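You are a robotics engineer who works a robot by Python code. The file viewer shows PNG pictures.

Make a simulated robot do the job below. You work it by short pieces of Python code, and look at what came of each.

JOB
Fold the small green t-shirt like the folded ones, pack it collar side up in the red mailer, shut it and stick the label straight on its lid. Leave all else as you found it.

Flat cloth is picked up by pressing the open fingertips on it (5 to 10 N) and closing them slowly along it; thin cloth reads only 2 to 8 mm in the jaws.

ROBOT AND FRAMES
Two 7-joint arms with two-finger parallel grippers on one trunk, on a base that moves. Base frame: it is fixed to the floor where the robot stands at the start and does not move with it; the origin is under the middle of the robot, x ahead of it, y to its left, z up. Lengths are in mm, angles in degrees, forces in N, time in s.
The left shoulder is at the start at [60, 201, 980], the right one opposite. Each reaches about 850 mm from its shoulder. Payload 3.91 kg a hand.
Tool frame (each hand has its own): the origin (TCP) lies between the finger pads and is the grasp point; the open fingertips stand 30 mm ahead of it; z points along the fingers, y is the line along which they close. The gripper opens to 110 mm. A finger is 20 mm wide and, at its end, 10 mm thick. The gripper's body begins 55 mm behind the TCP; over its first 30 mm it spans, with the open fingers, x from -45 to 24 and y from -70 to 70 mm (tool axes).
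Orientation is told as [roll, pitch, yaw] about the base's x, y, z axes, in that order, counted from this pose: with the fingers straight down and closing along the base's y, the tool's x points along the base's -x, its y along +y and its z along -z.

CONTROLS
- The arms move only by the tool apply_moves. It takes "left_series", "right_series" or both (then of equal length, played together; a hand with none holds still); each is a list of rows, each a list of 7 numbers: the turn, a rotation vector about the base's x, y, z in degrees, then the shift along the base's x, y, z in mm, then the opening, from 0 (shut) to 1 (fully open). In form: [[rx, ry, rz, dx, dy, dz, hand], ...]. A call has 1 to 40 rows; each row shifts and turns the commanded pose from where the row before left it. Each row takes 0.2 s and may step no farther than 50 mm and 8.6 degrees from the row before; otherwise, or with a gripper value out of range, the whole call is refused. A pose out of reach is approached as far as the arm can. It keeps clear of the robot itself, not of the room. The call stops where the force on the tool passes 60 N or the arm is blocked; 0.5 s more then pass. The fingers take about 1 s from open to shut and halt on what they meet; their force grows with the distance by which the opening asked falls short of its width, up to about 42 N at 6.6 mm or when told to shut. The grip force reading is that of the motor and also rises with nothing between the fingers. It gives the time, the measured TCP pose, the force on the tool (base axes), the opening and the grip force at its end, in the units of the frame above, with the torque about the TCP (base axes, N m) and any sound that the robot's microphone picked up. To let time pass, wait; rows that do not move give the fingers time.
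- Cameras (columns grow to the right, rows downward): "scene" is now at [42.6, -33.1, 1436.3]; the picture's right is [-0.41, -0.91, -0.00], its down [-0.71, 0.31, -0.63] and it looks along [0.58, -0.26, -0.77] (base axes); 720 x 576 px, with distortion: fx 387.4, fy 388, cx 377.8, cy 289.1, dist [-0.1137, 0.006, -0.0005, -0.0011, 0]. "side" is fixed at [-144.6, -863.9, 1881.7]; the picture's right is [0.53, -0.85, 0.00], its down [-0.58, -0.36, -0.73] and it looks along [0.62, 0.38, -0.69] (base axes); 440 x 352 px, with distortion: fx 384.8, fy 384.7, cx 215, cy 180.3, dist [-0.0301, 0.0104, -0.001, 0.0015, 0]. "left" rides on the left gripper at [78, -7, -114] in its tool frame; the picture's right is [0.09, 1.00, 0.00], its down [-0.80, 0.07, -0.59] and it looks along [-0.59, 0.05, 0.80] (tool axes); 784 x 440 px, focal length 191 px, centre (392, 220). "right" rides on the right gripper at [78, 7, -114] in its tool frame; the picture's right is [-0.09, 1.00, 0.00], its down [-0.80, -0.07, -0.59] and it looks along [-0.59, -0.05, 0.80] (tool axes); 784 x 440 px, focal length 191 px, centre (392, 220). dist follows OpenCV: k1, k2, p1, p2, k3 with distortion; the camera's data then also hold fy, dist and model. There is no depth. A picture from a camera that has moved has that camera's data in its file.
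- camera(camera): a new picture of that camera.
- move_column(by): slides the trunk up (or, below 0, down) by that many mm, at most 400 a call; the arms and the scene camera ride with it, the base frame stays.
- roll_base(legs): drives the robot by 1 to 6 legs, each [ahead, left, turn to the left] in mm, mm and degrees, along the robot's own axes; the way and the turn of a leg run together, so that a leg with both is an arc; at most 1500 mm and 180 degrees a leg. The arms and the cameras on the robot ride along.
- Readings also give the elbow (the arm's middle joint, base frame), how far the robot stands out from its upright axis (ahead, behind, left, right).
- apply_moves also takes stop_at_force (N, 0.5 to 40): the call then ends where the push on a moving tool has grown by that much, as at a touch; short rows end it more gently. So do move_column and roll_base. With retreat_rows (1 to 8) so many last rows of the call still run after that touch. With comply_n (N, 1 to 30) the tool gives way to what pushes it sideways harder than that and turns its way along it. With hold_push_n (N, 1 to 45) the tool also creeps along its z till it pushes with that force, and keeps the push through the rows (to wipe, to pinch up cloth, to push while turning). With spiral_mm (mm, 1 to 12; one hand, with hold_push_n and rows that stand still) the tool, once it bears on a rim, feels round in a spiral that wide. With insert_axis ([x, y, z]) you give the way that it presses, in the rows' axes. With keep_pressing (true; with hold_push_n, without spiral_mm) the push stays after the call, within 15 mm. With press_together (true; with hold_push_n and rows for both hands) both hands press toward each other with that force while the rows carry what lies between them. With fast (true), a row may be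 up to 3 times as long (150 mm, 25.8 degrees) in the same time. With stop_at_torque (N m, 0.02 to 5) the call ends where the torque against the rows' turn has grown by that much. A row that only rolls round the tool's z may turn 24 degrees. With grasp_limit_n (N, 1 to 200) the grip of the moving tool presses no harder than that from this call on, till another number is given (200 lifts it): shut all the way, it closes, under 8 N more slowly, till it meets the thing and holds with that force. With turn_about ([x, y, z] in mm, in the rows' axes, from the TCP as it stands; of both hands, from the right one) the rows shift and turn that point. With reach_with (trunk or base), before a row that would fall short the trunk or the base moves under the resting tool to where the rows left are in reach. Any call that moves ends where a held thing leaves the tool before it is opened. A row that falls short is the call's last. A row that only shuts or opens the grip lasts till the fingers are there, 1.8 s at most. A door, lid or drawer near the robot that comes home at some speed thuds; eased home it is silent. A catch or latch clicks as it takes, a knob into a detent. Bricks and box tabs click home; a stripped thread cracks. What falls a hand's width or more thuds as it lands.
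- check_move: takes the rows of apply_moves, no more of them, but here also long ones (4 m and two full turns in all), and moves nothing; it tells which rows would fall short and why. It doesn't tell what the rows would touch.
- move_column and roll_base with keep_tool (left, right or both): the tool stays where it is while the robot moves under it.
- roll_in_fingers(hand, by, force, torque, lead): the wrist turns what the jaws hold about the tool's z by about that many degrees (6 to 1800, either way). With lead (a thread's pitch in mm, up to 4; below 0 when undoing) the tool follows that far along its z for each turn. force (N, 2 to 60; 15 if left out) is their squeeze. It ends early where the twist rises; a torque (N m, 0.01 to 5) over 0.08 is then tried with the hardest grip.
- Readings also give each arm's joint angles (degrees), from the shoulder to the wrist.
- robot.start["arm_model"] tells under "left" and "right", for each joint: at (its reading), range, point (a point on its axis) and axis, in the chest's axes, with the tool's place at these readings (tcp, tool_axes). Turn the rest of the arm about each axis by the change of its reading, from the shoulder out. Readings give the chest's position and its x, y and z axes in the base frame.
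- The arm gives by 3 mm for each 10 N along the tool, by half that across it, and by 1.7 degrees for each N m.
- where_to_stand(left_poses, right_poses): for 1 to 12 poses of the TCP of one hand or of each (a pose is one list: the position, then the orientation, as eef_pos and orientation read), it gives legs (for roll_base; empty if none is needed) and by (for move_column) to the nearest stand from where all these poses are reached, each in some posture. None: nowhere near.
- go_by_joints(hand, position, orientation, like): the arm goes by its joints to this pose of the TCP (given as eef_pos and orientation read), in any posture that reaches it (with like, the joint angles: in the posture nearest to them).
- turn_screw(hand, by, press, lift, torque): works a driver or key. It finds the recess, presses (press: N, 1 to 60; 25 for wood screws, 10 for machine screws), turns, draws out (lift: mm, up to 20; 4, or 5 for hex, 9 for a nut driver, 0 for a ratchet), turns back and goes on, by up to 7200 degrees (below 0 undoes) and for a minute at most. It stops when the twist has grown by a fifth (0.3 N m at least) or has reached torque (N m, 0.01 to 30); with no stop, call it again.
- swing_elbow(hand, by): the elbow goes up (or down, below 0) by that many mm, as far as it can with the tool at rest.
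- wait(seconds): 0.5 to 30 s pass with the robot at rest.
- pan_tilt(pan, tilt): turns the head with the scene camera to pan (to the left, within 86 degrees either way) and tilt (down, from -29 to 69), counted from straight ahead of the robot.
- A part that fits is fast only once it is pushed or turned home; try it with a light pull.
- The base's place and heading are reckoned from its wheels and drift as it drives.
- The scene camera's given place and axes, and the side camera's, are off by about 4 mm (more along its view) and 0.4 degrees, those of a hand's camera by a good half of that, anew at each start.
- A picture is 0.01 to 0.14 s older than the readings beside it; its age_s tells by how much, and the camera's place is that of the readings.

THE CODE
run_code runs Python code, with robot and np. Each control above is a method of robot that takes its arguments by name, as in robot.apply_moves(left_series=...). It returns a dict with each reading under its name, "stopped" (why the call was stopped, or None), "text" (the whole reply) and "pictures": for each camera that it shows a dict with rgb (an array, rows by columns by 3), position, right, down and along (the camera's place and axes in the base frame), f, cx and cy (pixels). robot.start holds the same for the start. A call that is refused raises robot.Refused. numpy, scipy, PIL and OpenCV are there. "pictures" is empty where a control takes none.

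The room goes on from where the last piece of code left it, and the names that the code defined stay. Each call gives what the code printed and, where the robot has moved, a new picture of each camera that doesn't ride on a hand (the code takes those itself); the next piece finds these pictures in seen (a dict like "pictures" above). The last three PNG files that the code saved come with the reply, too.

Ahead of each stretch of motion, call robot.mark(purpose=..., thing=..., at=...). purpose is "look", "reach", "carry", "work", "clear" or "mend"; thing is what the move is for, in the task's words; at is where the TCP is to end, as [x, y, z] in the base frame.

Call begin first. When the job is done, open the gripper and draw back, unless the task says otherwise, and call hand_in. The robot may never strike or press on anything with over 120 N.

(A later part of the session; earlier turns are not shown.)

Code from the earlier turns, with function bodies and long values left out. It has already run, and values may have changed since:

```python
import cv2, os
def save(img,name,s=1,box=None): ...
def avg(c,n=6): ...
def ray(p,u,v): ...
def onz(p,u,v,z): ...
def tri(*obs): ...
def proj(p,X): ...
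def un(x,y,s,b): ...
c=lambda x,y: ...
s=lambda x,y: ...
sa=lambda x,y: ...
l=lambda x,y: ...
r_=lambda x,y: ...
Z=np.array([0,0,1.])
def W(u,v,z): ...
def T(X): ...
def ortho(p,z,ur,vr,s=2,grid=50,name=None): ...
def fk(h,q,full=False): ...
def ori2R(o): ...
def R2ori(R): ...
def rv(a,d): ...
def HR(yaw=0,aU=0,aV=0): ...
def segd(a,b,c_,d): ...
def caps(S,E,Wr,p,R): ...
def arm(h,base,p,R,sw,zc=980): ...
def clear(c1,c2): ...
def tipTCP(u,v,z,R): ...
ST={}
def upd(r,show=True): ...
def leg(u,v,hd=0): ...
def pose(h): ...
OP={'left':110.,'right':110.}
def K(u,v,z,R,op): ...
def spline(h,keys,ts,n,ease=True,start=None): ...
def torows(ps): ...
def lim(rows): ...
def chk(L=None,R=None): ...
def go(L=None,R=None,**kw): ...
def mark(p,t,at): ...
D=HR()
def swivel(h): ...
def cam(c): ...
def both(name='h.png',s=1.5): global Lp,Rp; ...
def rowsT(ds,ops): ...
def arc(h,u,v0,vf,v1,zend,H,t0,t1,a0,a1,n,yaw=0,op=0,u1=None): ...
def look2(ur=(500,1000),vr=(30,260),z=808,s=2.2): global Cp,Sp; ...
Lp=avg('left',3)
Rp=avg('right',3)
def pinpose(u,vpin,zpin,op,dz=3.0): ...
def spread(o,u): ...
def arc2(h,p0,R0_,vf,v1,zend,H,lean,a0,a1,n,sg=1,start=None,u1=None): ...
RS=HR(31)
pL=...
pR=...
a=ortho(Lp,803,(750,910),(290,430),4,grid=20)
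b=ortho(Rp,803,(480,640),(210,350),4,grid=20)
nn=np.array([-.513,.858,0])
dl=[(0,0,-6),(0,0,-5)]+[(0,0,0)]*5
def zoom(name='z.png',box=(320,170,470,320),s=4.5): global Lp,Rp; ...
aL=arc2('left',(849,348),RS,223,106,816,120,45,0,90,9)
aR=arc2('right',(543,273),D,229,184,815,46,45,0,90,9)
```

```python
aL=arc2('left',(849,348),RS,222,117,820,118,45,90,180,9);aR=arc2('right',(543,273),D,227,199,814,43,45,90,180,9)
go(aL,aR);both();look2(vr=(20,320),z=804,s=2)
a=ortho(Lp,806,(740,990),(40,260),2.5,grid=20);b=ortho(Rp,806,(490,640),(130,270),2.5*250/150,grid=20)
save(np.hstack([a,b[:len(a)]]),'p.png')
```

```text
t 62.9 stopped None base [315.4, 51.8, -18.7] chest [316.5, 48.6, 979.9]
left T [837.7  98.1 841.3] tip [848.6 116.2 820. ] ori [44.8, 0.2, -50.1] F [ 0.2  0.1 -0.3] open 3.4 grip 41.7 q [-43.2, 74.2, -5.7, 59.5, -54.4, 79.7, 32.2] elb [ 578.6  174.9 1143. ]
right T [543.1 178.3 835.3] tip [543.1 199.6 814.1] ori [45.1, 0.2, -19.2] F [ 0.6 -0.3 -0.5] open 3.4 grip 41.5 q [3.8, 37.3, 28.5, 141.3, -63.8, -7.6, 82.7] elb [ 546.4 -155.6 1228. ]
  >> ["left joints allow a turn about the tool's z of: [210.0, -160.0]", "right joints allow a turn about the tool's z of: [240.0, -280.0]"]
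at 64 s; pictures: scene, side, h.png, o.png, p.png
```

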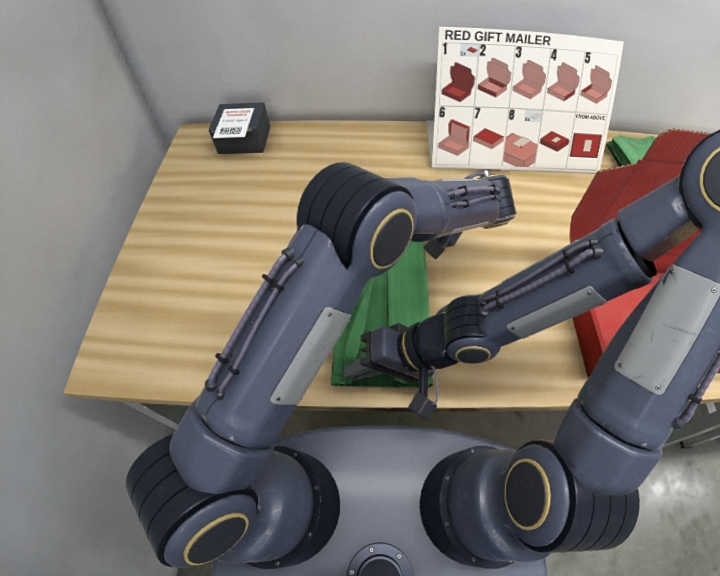

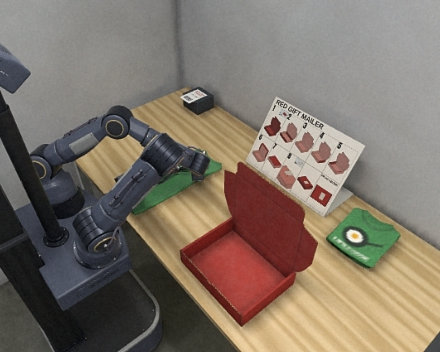

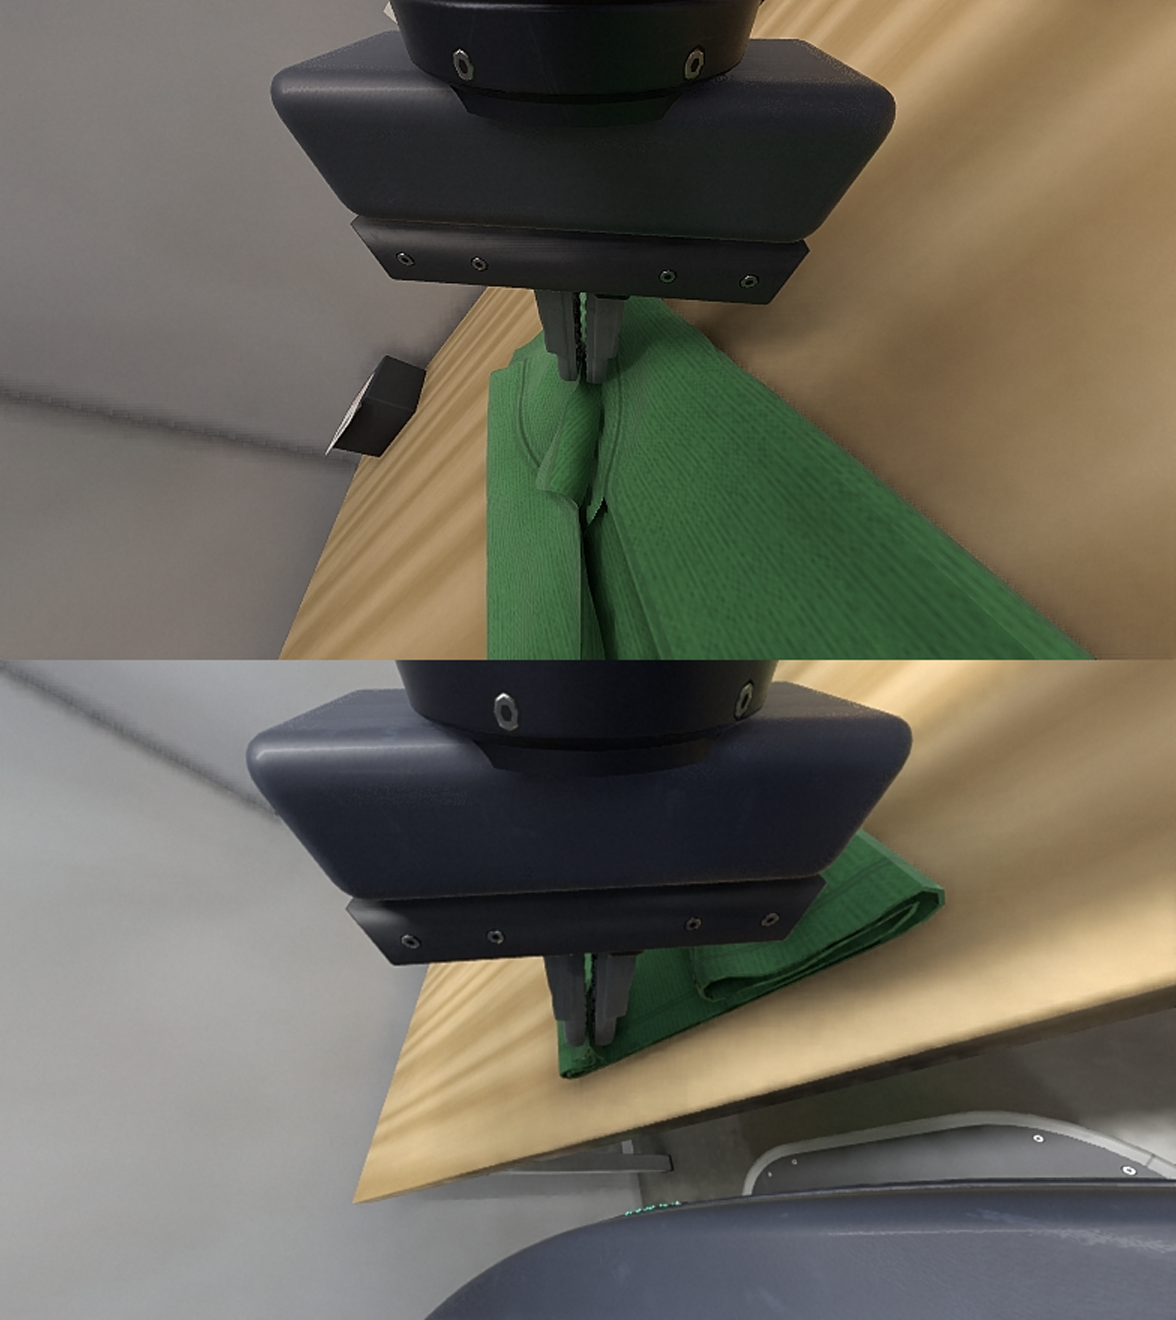

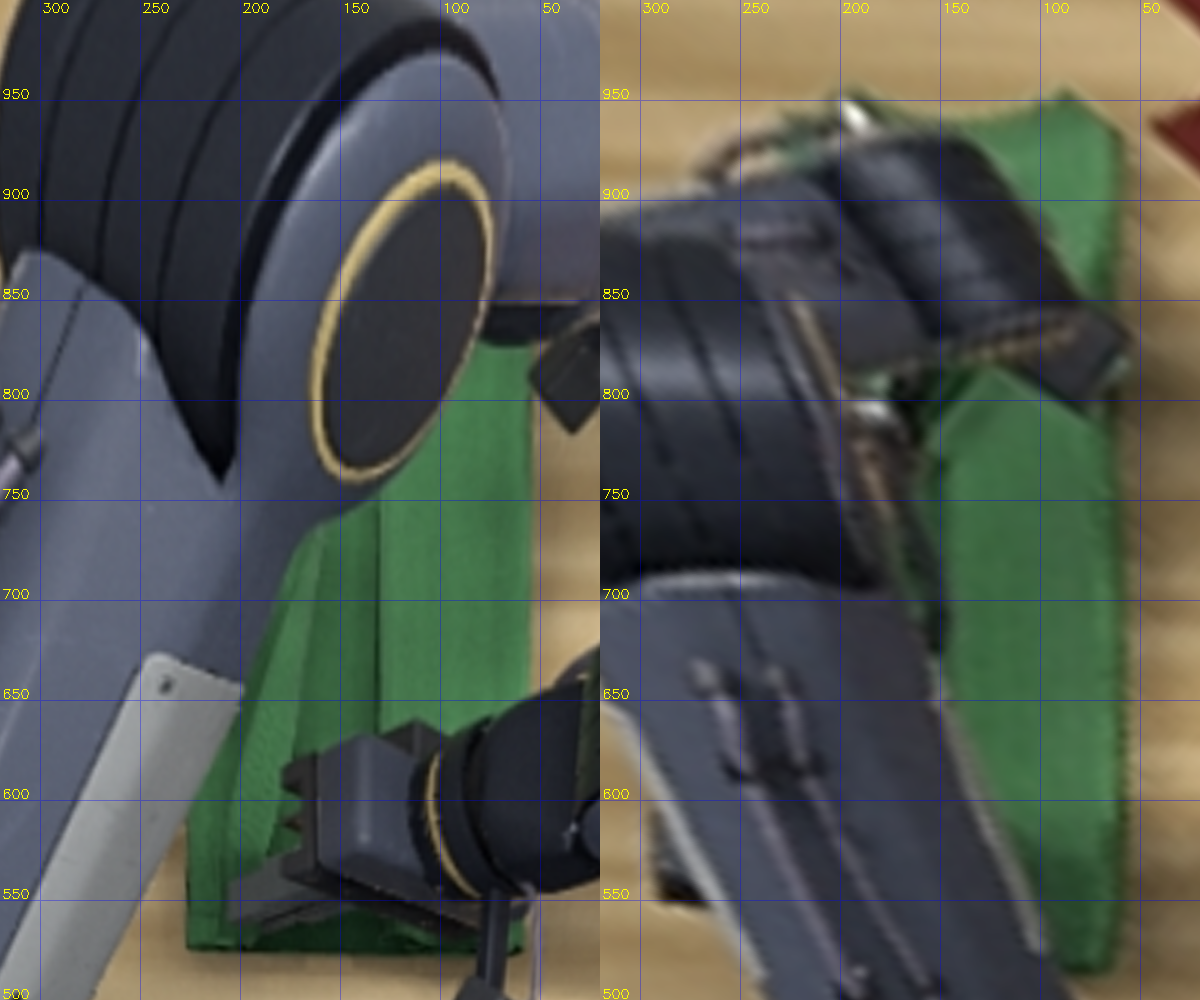

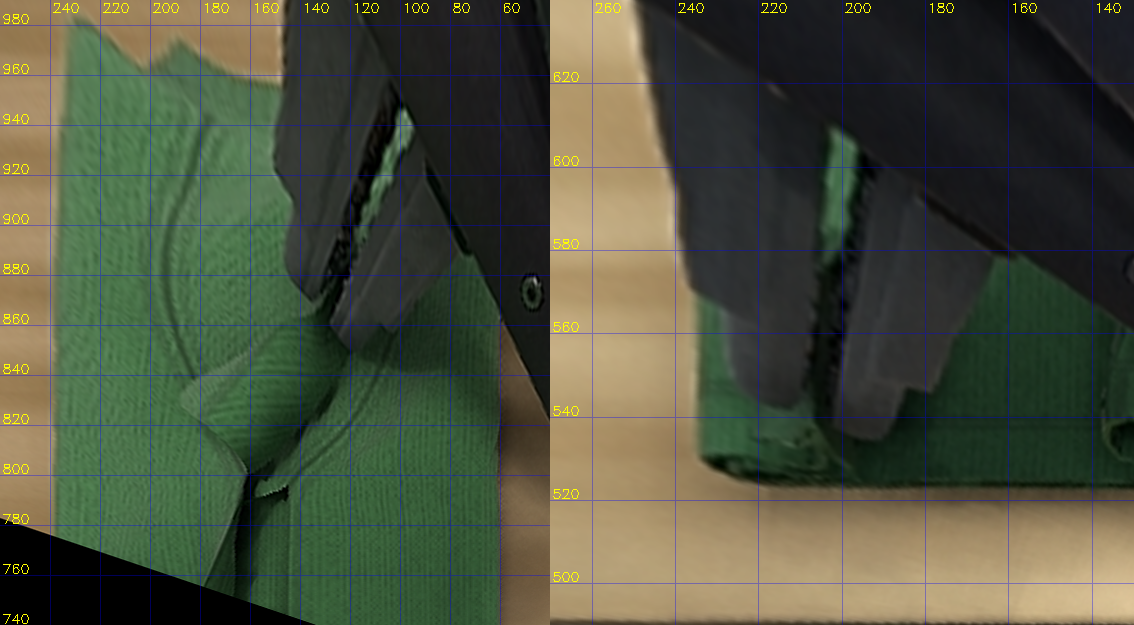

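```python
def YL(yaw,lean): return rv(Z,yaw)@HR(0,lean)
pL=spline('left',[K(848,115,823,YL(-31,42),14),K(845,110,823,YL(-31,32),16),K(830,82,822,YL(-31,18),16),K(822,70,824,YL(-28,12),16),K(825,80,870,YL(-15,5),24)],[.2,.36,.66,.8,1],15,False)
pR=spline('right',[K(543,198,817,YL(0,42),14),K(543,192,817,YL(0,32),16),K(545,158,815,YL(0,20),16),K(547,146,819,YL(0,18),16),K(560,100,870,YL(0,12),24)],[.2,.36,.66,.8,1],15,False)
r=chk(pL,pR)
if 'every row' in r['text']:
    mark('clear','small green t-shirt',pL[-1][0])
    go(pL,pR);both();look2(vr=(20,320),z=806,s=2)
```

```text
L (np.float64(23.6), np.float64(4.9))
R (np.float64(31.0), np.float64(4.2))
every row is in reach
t 67.8 stopped None base [315.5, 51.8, -18.7] chest [316.5, 48.7, 979.0]
left T [824.8  78.3 900.1] tip [825.6  81.  870.2] ori [5.4, -0.1, -34.2] F [-0.2  0.  -0.1] open 24.4 grip 0.0 q [-28.8, 61.4, 10.9, 56.8, -31.6, 78.6, 30.5] elb [ 601.6  273.8 1180. ]
right T [558.7  93.8 898.9] tip [558.8 100.2 869.6] ori [12.3, -0.2, -18.7] F [ 0.4  0.4 -0.2] open 24.0 grip 0.0 q [17.2, 20.0, 56.7, 131.8, -32.3, 46.6, 62.7] elb [ 452.2 -192.2 1266. ]
  >> ["left joints allow a turn about the tool's z of: [210.0, -170.0]", "right joints allow a turn about the tool's z of: [120.0, -270.0]"]
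at 68 s; pictures: scene, side, h.png, o.png
```

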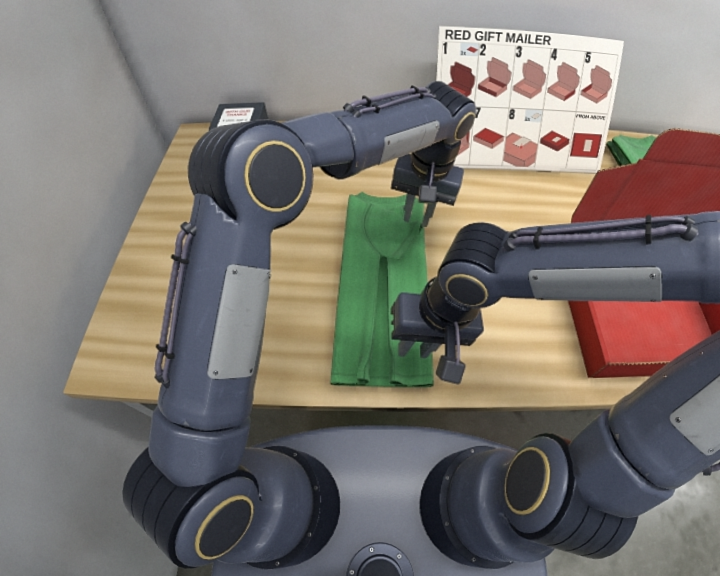

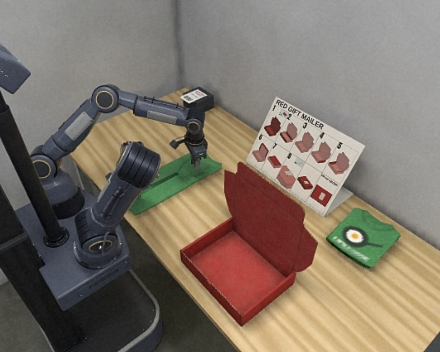

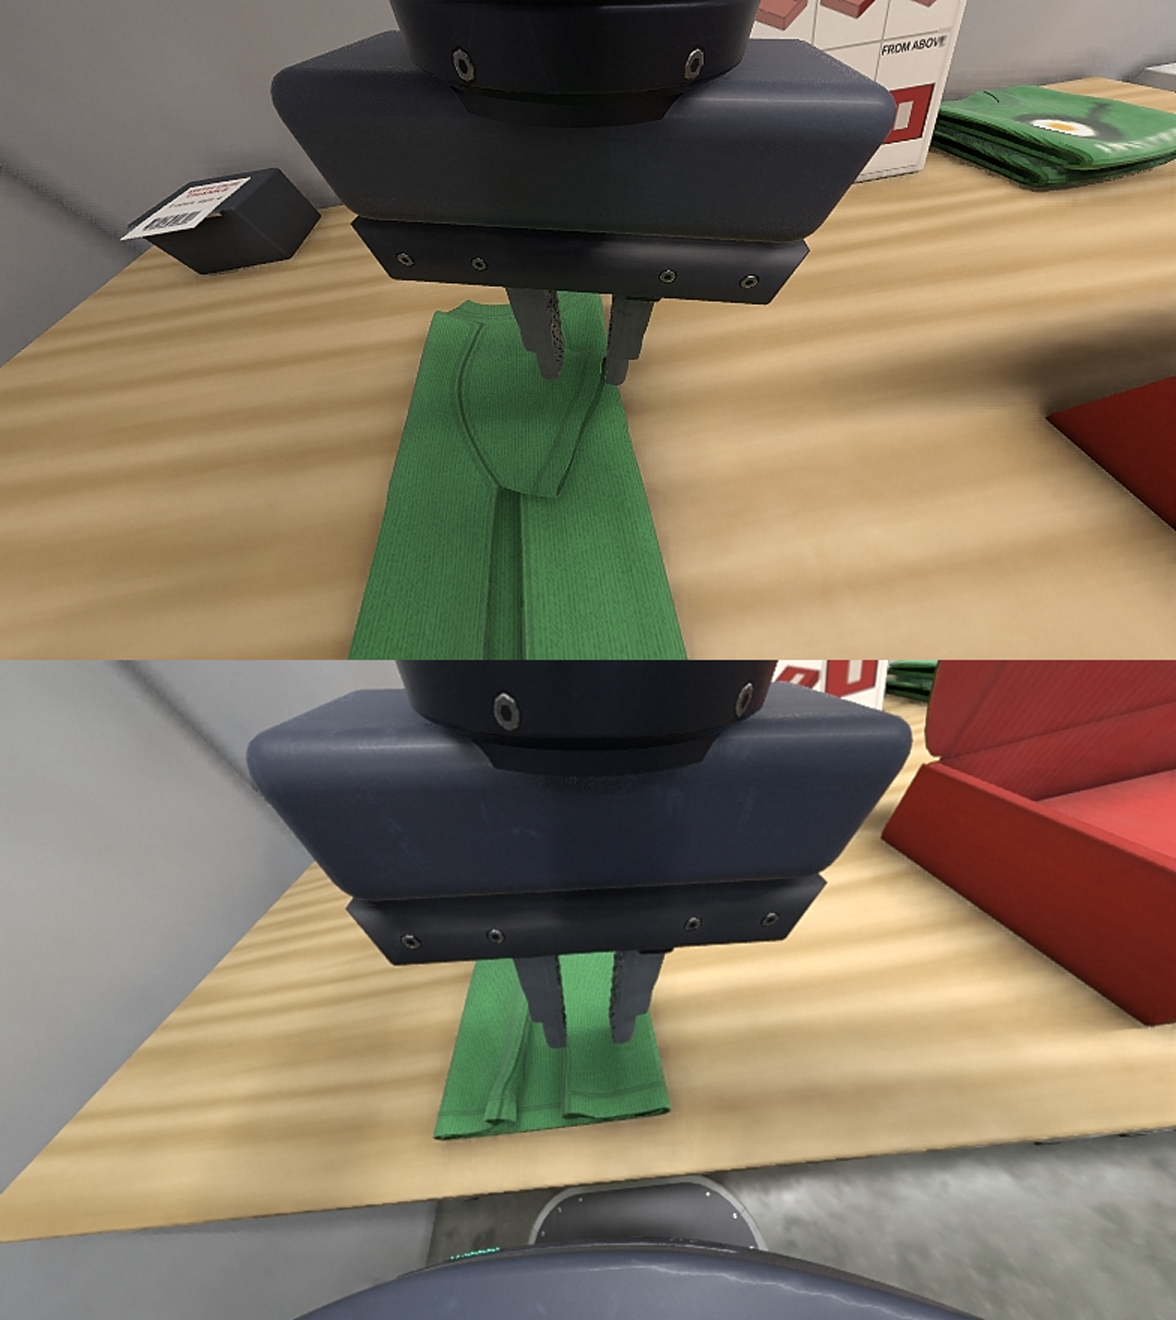

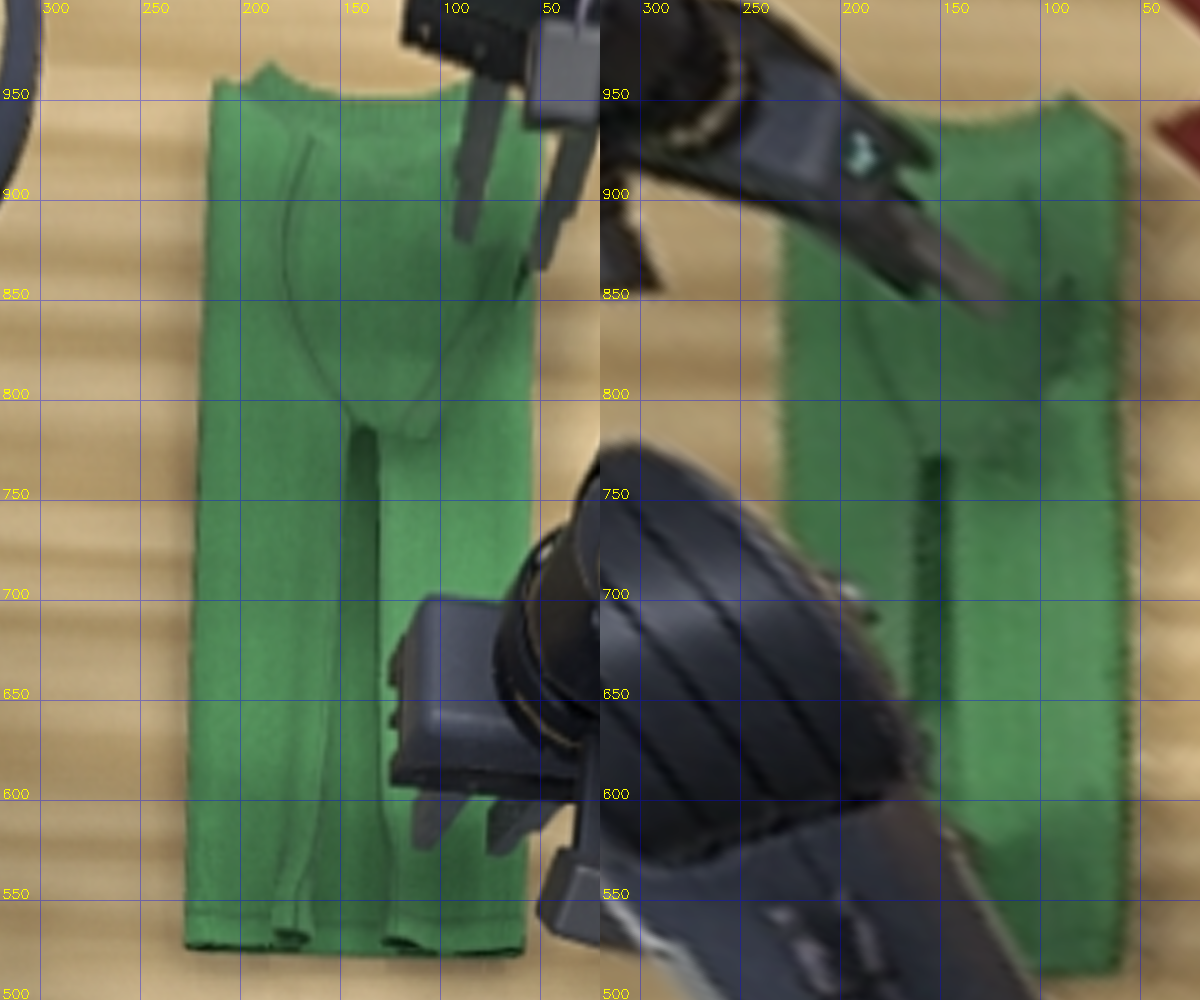

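```python
Lp=avg('left',4);Lstack=Lp
save(np.rot90(Lp['rgb'],2),'z.png',7,(610,45,784,135))
HL=lambda aV=0,o=6:HR(-90,-o,aV);HRr=lambda aV=0,o=6:HR(90,o,aV)
pL=spline('left',[K(730,185,885,HR(-45,-2),30),K(600,203,865,HL(0),34),K(552,201,828,HL(0),34)],[.42,.78,1],17)
pR=spline('right',[K(556,70,868,HR(48,10),30),K(552,86,850,HRr(0,7),34),K(552,88,828,HRr(0),34)],[.42,.78,1],17)
def harc(h,v0,v1,Rf,a0,a1,n,u0=565,u1=906,H=150,zend=826,lean=14,start=None):
    ps=[(*pose(h),OP[h]) if start is None else start]
    for a in np.linspace(a0,a1,n+1)[1:]:
        ca,sa_=np.cos(np.radians(a)),np.sin(np.radians(a));f=(1-ca)/2
        z=805+(zend-805)*f+H*sa_
        ps.append(K(u0+(u1-u0)*f,v0+(v1-v0)*f,z,Rf(lean*f),0))
    return ps
for ln in (12,16,20):
    aL=harc('left',201,189,HL,0,180,14,lean=ln,start=pL[-1]);aR=harc('right',88,76,HRr,0,180,14,lean=ln,start=pR[-1])
    chk(pL+aL[1:],pR+aR[1:])
```

```text
L (np.float64(39.1), np.float64(8.6))
R (np.float64(39.1), np.float64(8.0))
every row is in reach
L (np.float64(39.3), np.float64(8.6))
R (np.float64(39.3), np.float64(8.0))
every row is in reach
L (np.float64(39.6), np.float64(8.6))
R (np.float64(39.6), np.float64(8.0))
left hand would fall short: row 29, 30 (row 29: joint 6 at its end (1 is at the shoulder); short by 7.0 mm and 0.0 degrees; no clear posture reaches the last pose from here; it does with the base 100.0 mm ahead and 0.0 to the left; it does with the tool turned by [-9.0, -29.0, 3.0] degrees about the base axes; with reach_with the robot looks for a place from which the rows are in reach)
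right hand would fall short: row 30 (row 30: joint 6 at its end (1 is at the shoulder); short by 17.0 mm and 0.0 degrees; no clear posture reaches the last pose from here; it does with the base 71.0 mm ahead and 71.0 to the left; it does with the tool turned by [11.0, -26.0, -9.0] degrees about the base axes; with reach_with the robot looks for a place from which the rows are in reach)
at 68 s; pictures: scene, side, z.png
```

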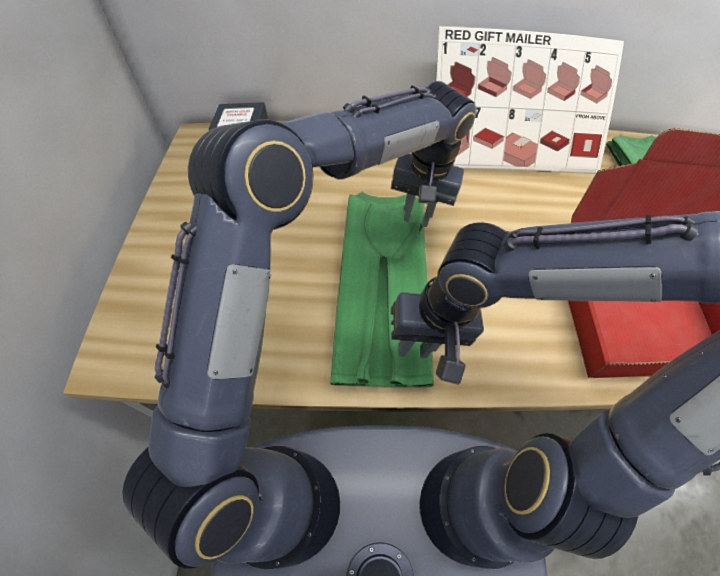

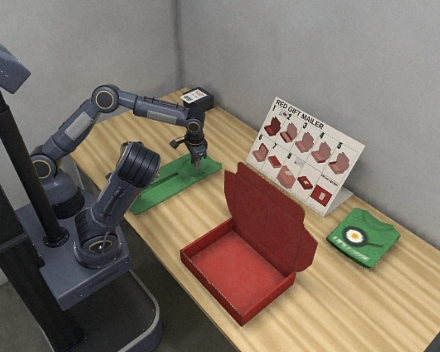

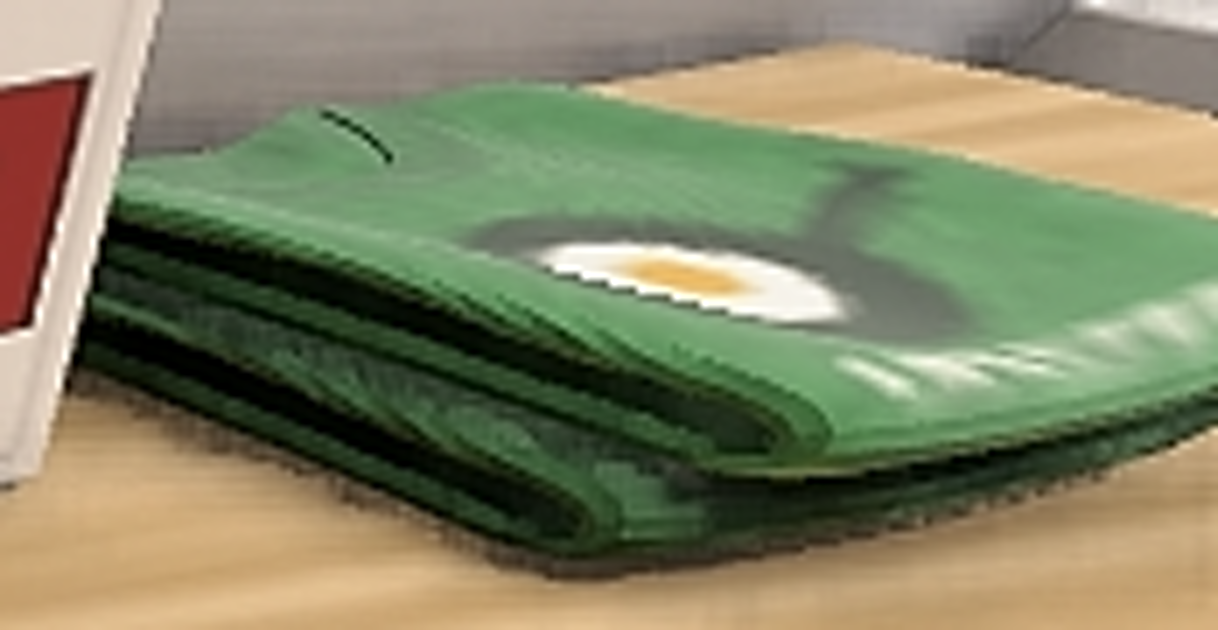

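```python
def lz(p,x,y,s,b):
    a,c_=un(x,y,s,b);return (p,783-a,439-c_)
X,e=tri(lz(Lstack,685,275,7,(610,45)),sa(838,1056));print('yolk',T(X),e)
pL=spline('left',[K(730,185,885,HR(-45,-2),30),K(600,203,865,HL(0),34),K(552,201,828,HL(0),34)],[.42,.8,1],18)
pR=spline('right',[K(556,70,868,HR(48,10),30),K(552,86,850,HRr(0,7),34),K(552,88,828,HRr(0),34)],[.42,.8,1],18)
r=chk(pL,pR)
if 'every row' in r['text']:
    mark('reach','small green t-shirt: hem',pL[-1][0])
    go(pL,pR);both()
    a=ortho(Lp,806,(490,640),(120,270),4,grid=20);b=ortho(Rp,806,(490,640),(20,170),4,grid=20)
    save(np.hstack([a,b]),'p.png');look2(vr=(20,270),z=806,s=2)
```

```text
yolk [1039.4 -525.2  837.1] [0.1, 0.1]
L (np.float64(25.3), np.float64(7.6))
R (np.float64(7.7), np.float64(7.3))
every row is in reach
t 71.9 stopped None base [315.4, 51.8, -18.7] chest [316.2, 49.4, 979.5]
left T [552.4 204.  857.6] tip [552.2 200.8 827.8] ori [-0.3, -6.0, -109.0] F [0.  0.  0.2] open 33.4 grip 0.0 q [-7.2, 24.2, 31.7, 133.3, -36.9, 41.3, -21.2] elb [ 478.6  440.8 1275. ]
right T [552.   85.2 858.5] tip [551.9  88.5 828.7] ori [0.2, -6.3, 70.9] F [ 0.5 -0.   0.1] open 34.0 grip 0.1 q [21.4, 37.3, 65.5, 134.5, -56.0, 56.2, -4.0] elb [ 532.4 -213.3 1207. ]
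  >> ["left joints allow a turn about the tool's z of: [180.0, -270.0]", "right joints allow a turn about the tool's z of: [270.0, -180.0]"]
at 72 s; pictures: scene, side, h.png, p.png, o.png
```

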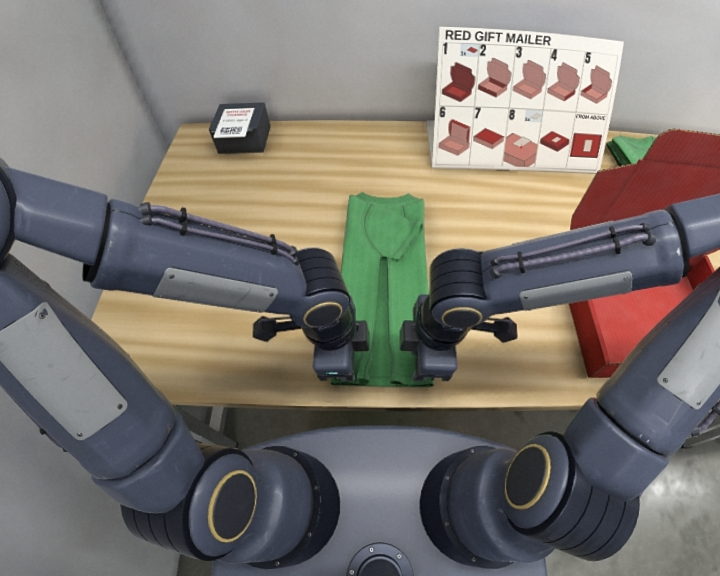

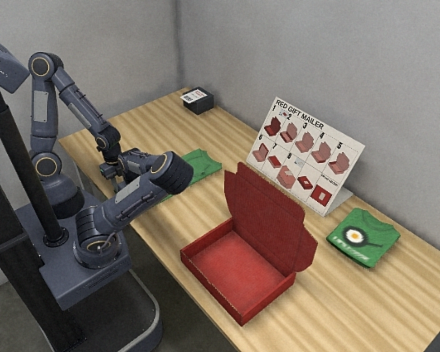

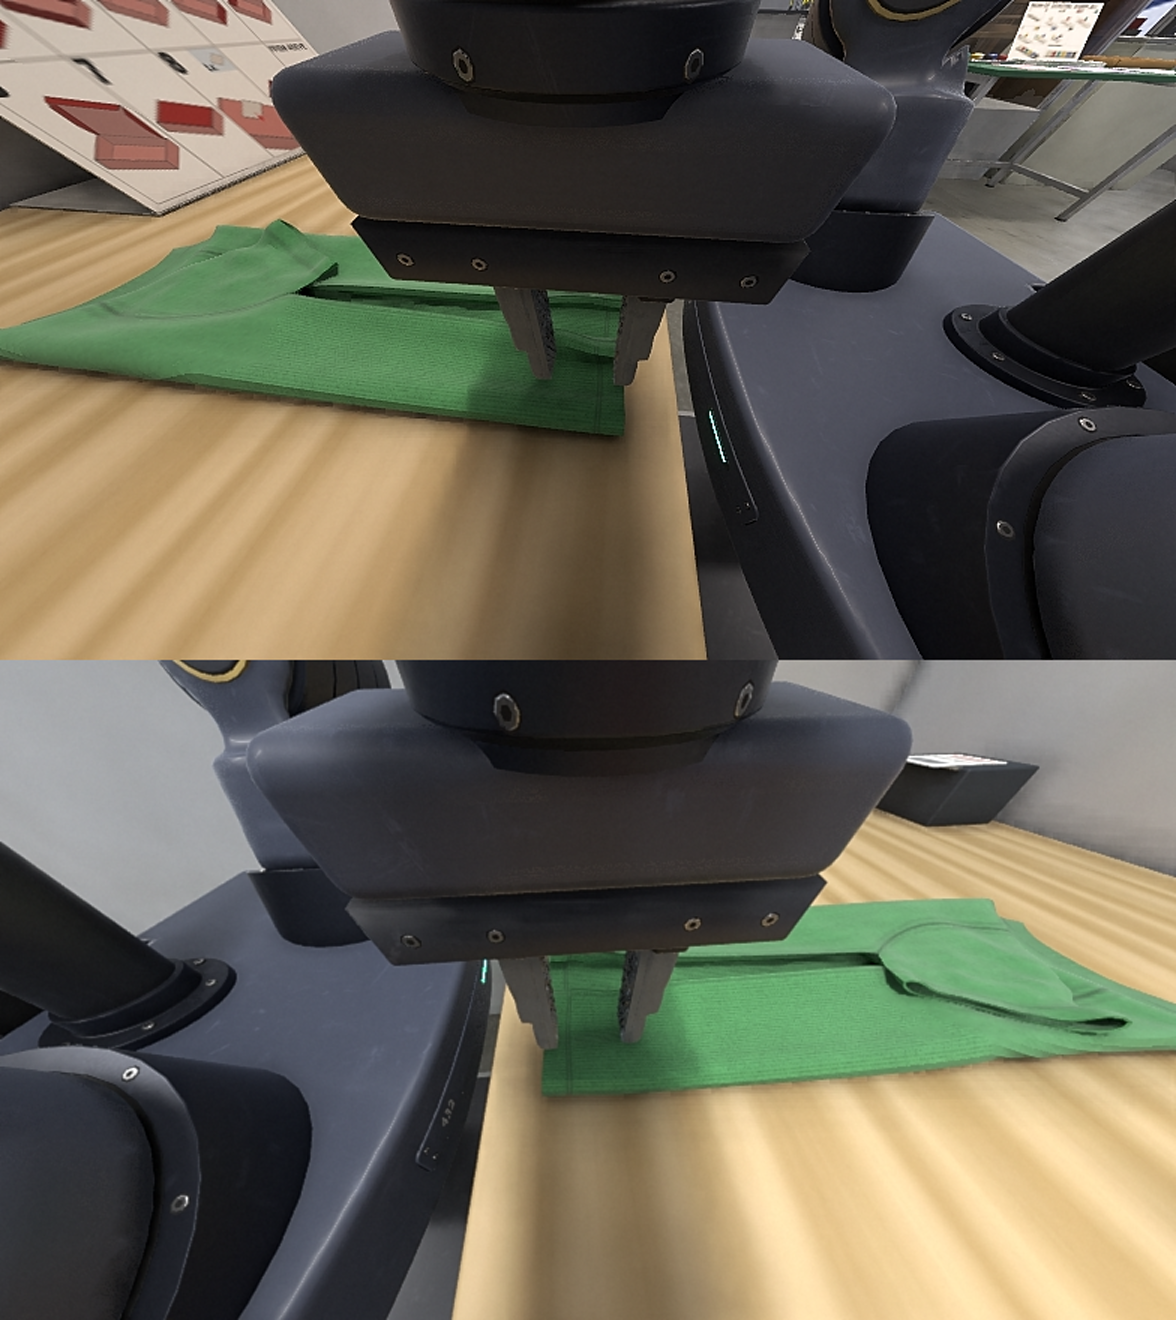

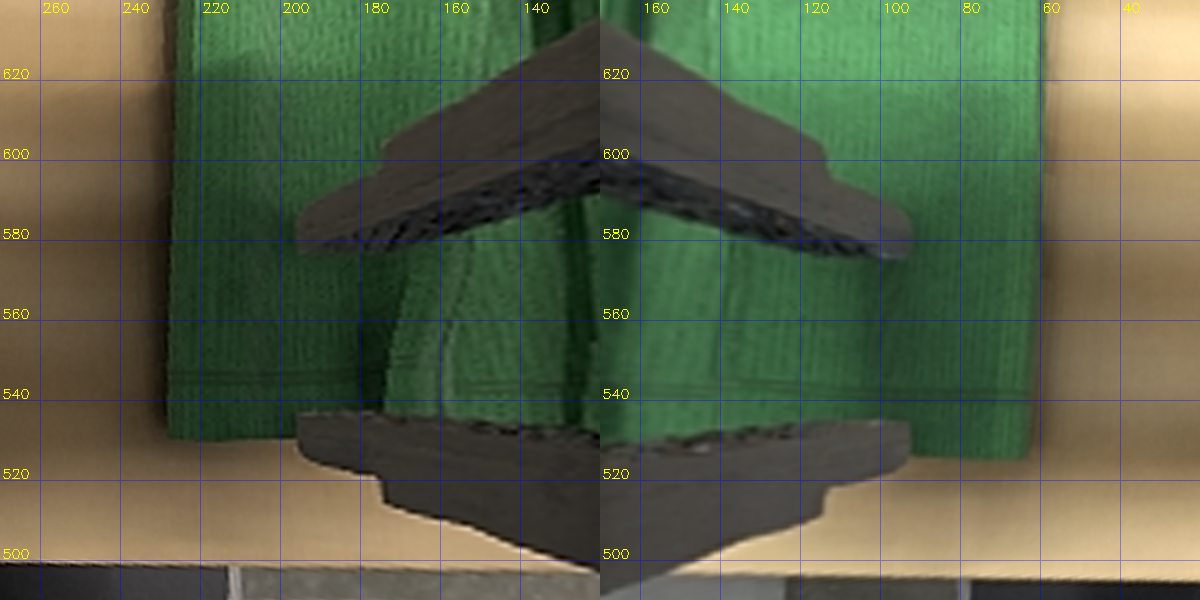

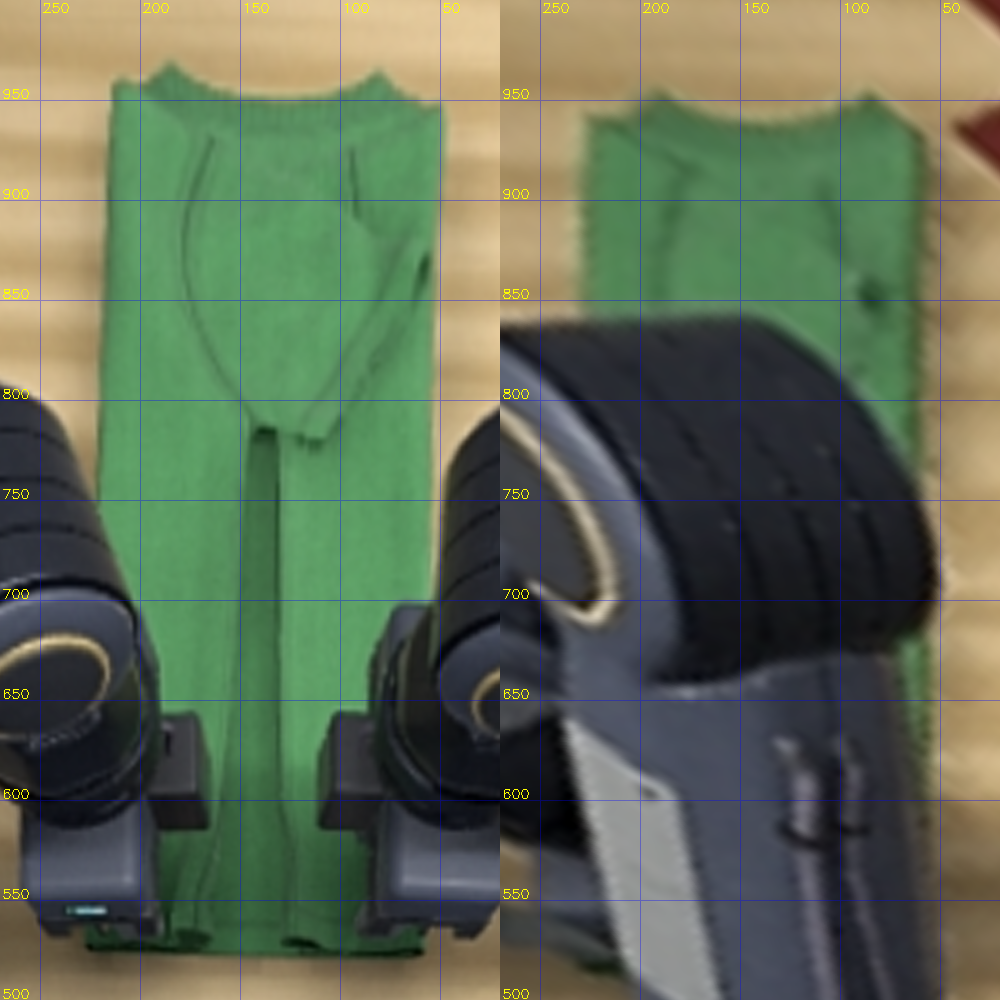

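```python
dl=[(0,0,-8),(0,0,-8)]+[(0,0,0)]*5
r=upd(robot.apply_moves(left_series=rowsT(dl,[34]*7),right_series=rowsT(dl,[34]*7),hold_push_n=8))
if min(ST['left_ft_force'][2],ST['right_ft_force'][2])>5:
    ops=[30,26,22,18,14,0,0,0,0];sh=[2,2,2,2,2,3,1.5,0,0]
    r=upd(robot.apply_moves(left_series=rowsT([(x,0,0) for x in sh],ops),right_series=rowsT([(x,0,0) for x in sh],ops),hold_push_n=8))
    OP.update(left=0,right=0)
zoom()
```

```text
t 73.4 stopped None base [315.5, 51.8, -18.7] chest [315.9, 49.4, 979.6]
left T [552.  203.5 835. ] tip [551.9 200.5 805.2] ori [-0.3, -5.8, -109.1] F [-0.   1.4  8.8] open 33.4 grip 0.1 q [-9.3, 28.2, 27.8, 134.4, -42.6, 37.2, -16.8] elb [ 498.3  429.6 1269. ]
right T [552.5  86.3 834.5] tip [552.4  89.5 804.7] ori [0.2, -6.2, 70.8] F [ 0.9 -1.8  7.9] open 33.8 grip 0.0 q [18.5, 40.6, 59.7, 135.5, -62.1, 53.4, -0.2] elb [ 550.7 -204.9 1197. ]
  >> ["left joints allow a turn about the tool's z of: [180.0, -290.0]", "right joints allow a turn about the tool's z of: [290.0, -180.0]"]
t 75.7 stopped None base [315.4, 51.8, -18.7] chest [315.6, 49.7, 979.6]
left T [565.5 202.5 835.3] tip [565.3 199.4 805.5] ori [-0.3, -6.0, -109.1] F [-2.3  0.7  8.1] open 6.2 grip 9.7 q [-8.1, 29.2, 27.6, 132.1, -42.3, 38.1, -19.1] elb [ 504.3  430.6 1265. ]
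right T [566.2  86.7 834.5] tip [566.2  90.  804.7] ori [0.0, -6.3, 70.9] F [-1.8  0.4  8.2] open 7.0 grip 18.5 q [19.0, 41.3, 58.9, 133.3, -62.2, 54.0, -2.7] elb [ 553.2 -206.1 1193. ]
  >> ["left joints allow a turn about the tool's z of: [180.0, -290.0]", "right joints allow a turn about the tool's z of: [300.0, -180.0]"]
at 76 s; pictures: scene, side, z.png
```

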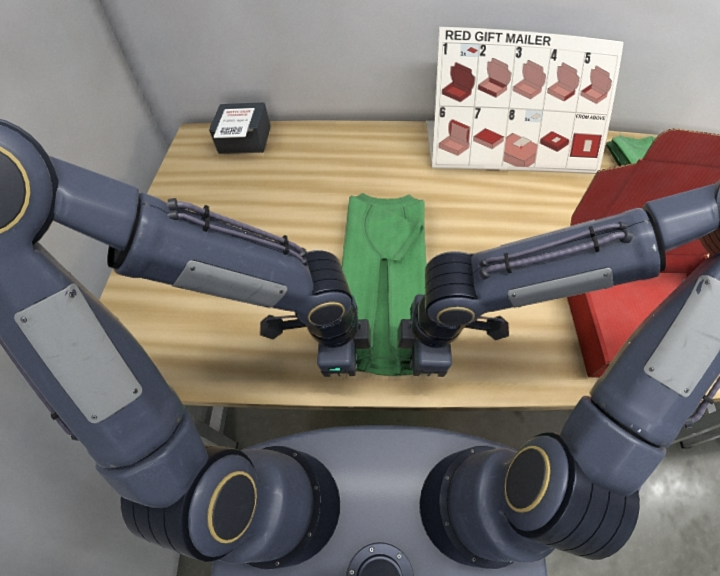

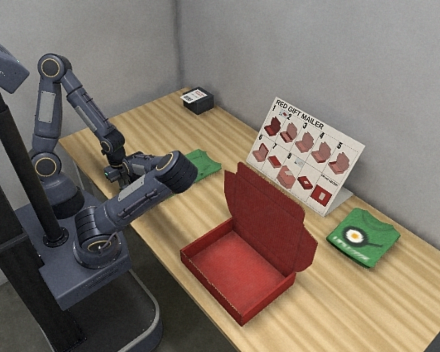

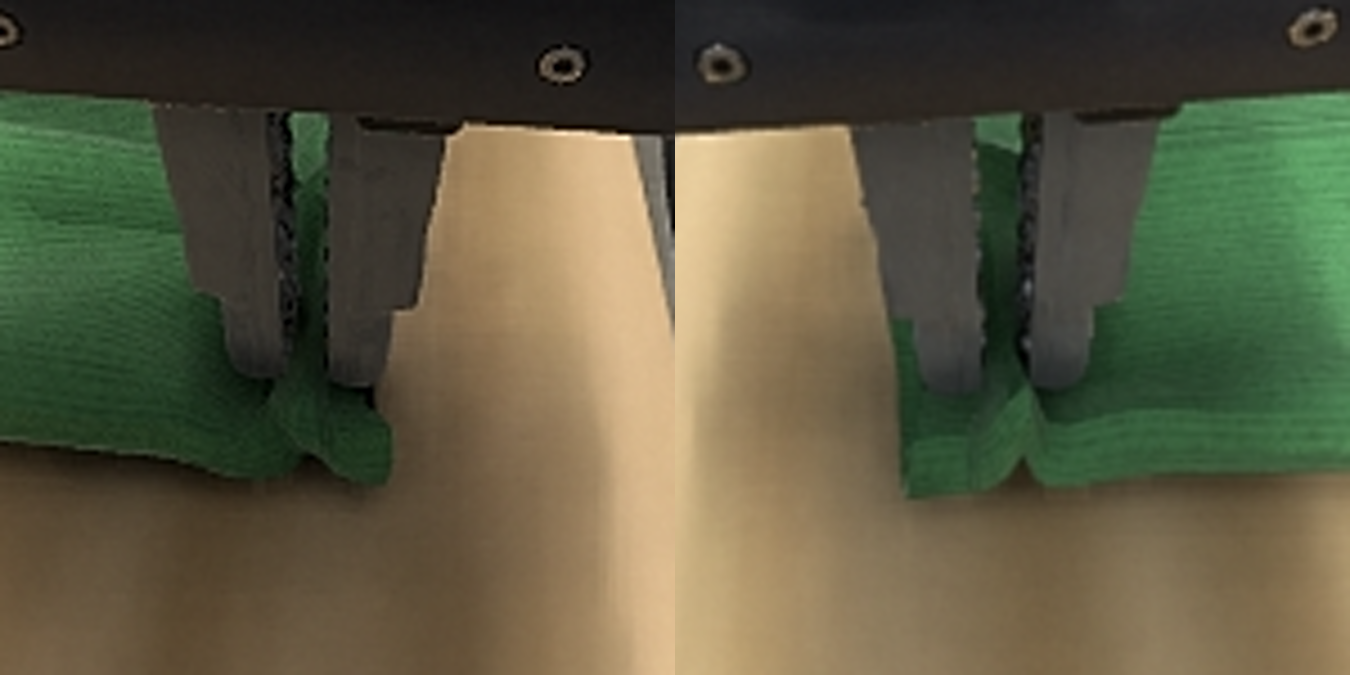

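```python
aL=harc('left',199.5,186,HL,0,100,13,H=155);aR=harc('right',90,77,HRr,0,100,13,H=155)
mark('work','small green t-shirt: fold the hem up to the collar',tipTCP(906,77,826,HRr(14)))
go(aL,aR);both();look2(vr=(20,270),z=806,s=2)
```

```text
t 79.2 stopped None base [315.4, 51.8, -18.7] chest [317.2, 49.1, 979.3]
left T [770.7 194.9 997.6] tip [766.5 191.7 968.1] ori [-8.3, -6.1, -107.9] F [-0.3  0.1  0. ] open 5.9 grip 7.8 q [-5.6, 40.8, 31.9, 72.6, -27.1, 87.3, -49.5] elb [ 561.   419.5 1227. ]
right T [770.5  78.4 997.2] tip [766.2  81.5 967.7] ori [8.4, -5.9, 70.4] F [0.8 0.2 0. ] open 7.0 grip 18.2 q [11.7, 49.1, 62.2, 74.4, -45.8, 96.6, -40.1] elb [ 592.5 -175.7 1170. ]
  >> ["left joints allow a turn about the tool's z of: [140.0, -280.0]", "right joints allow a turn about the tool's z of: [230.0, -140.0]"]
at 79 s; pictures: scene, side, h.png, o.png
```

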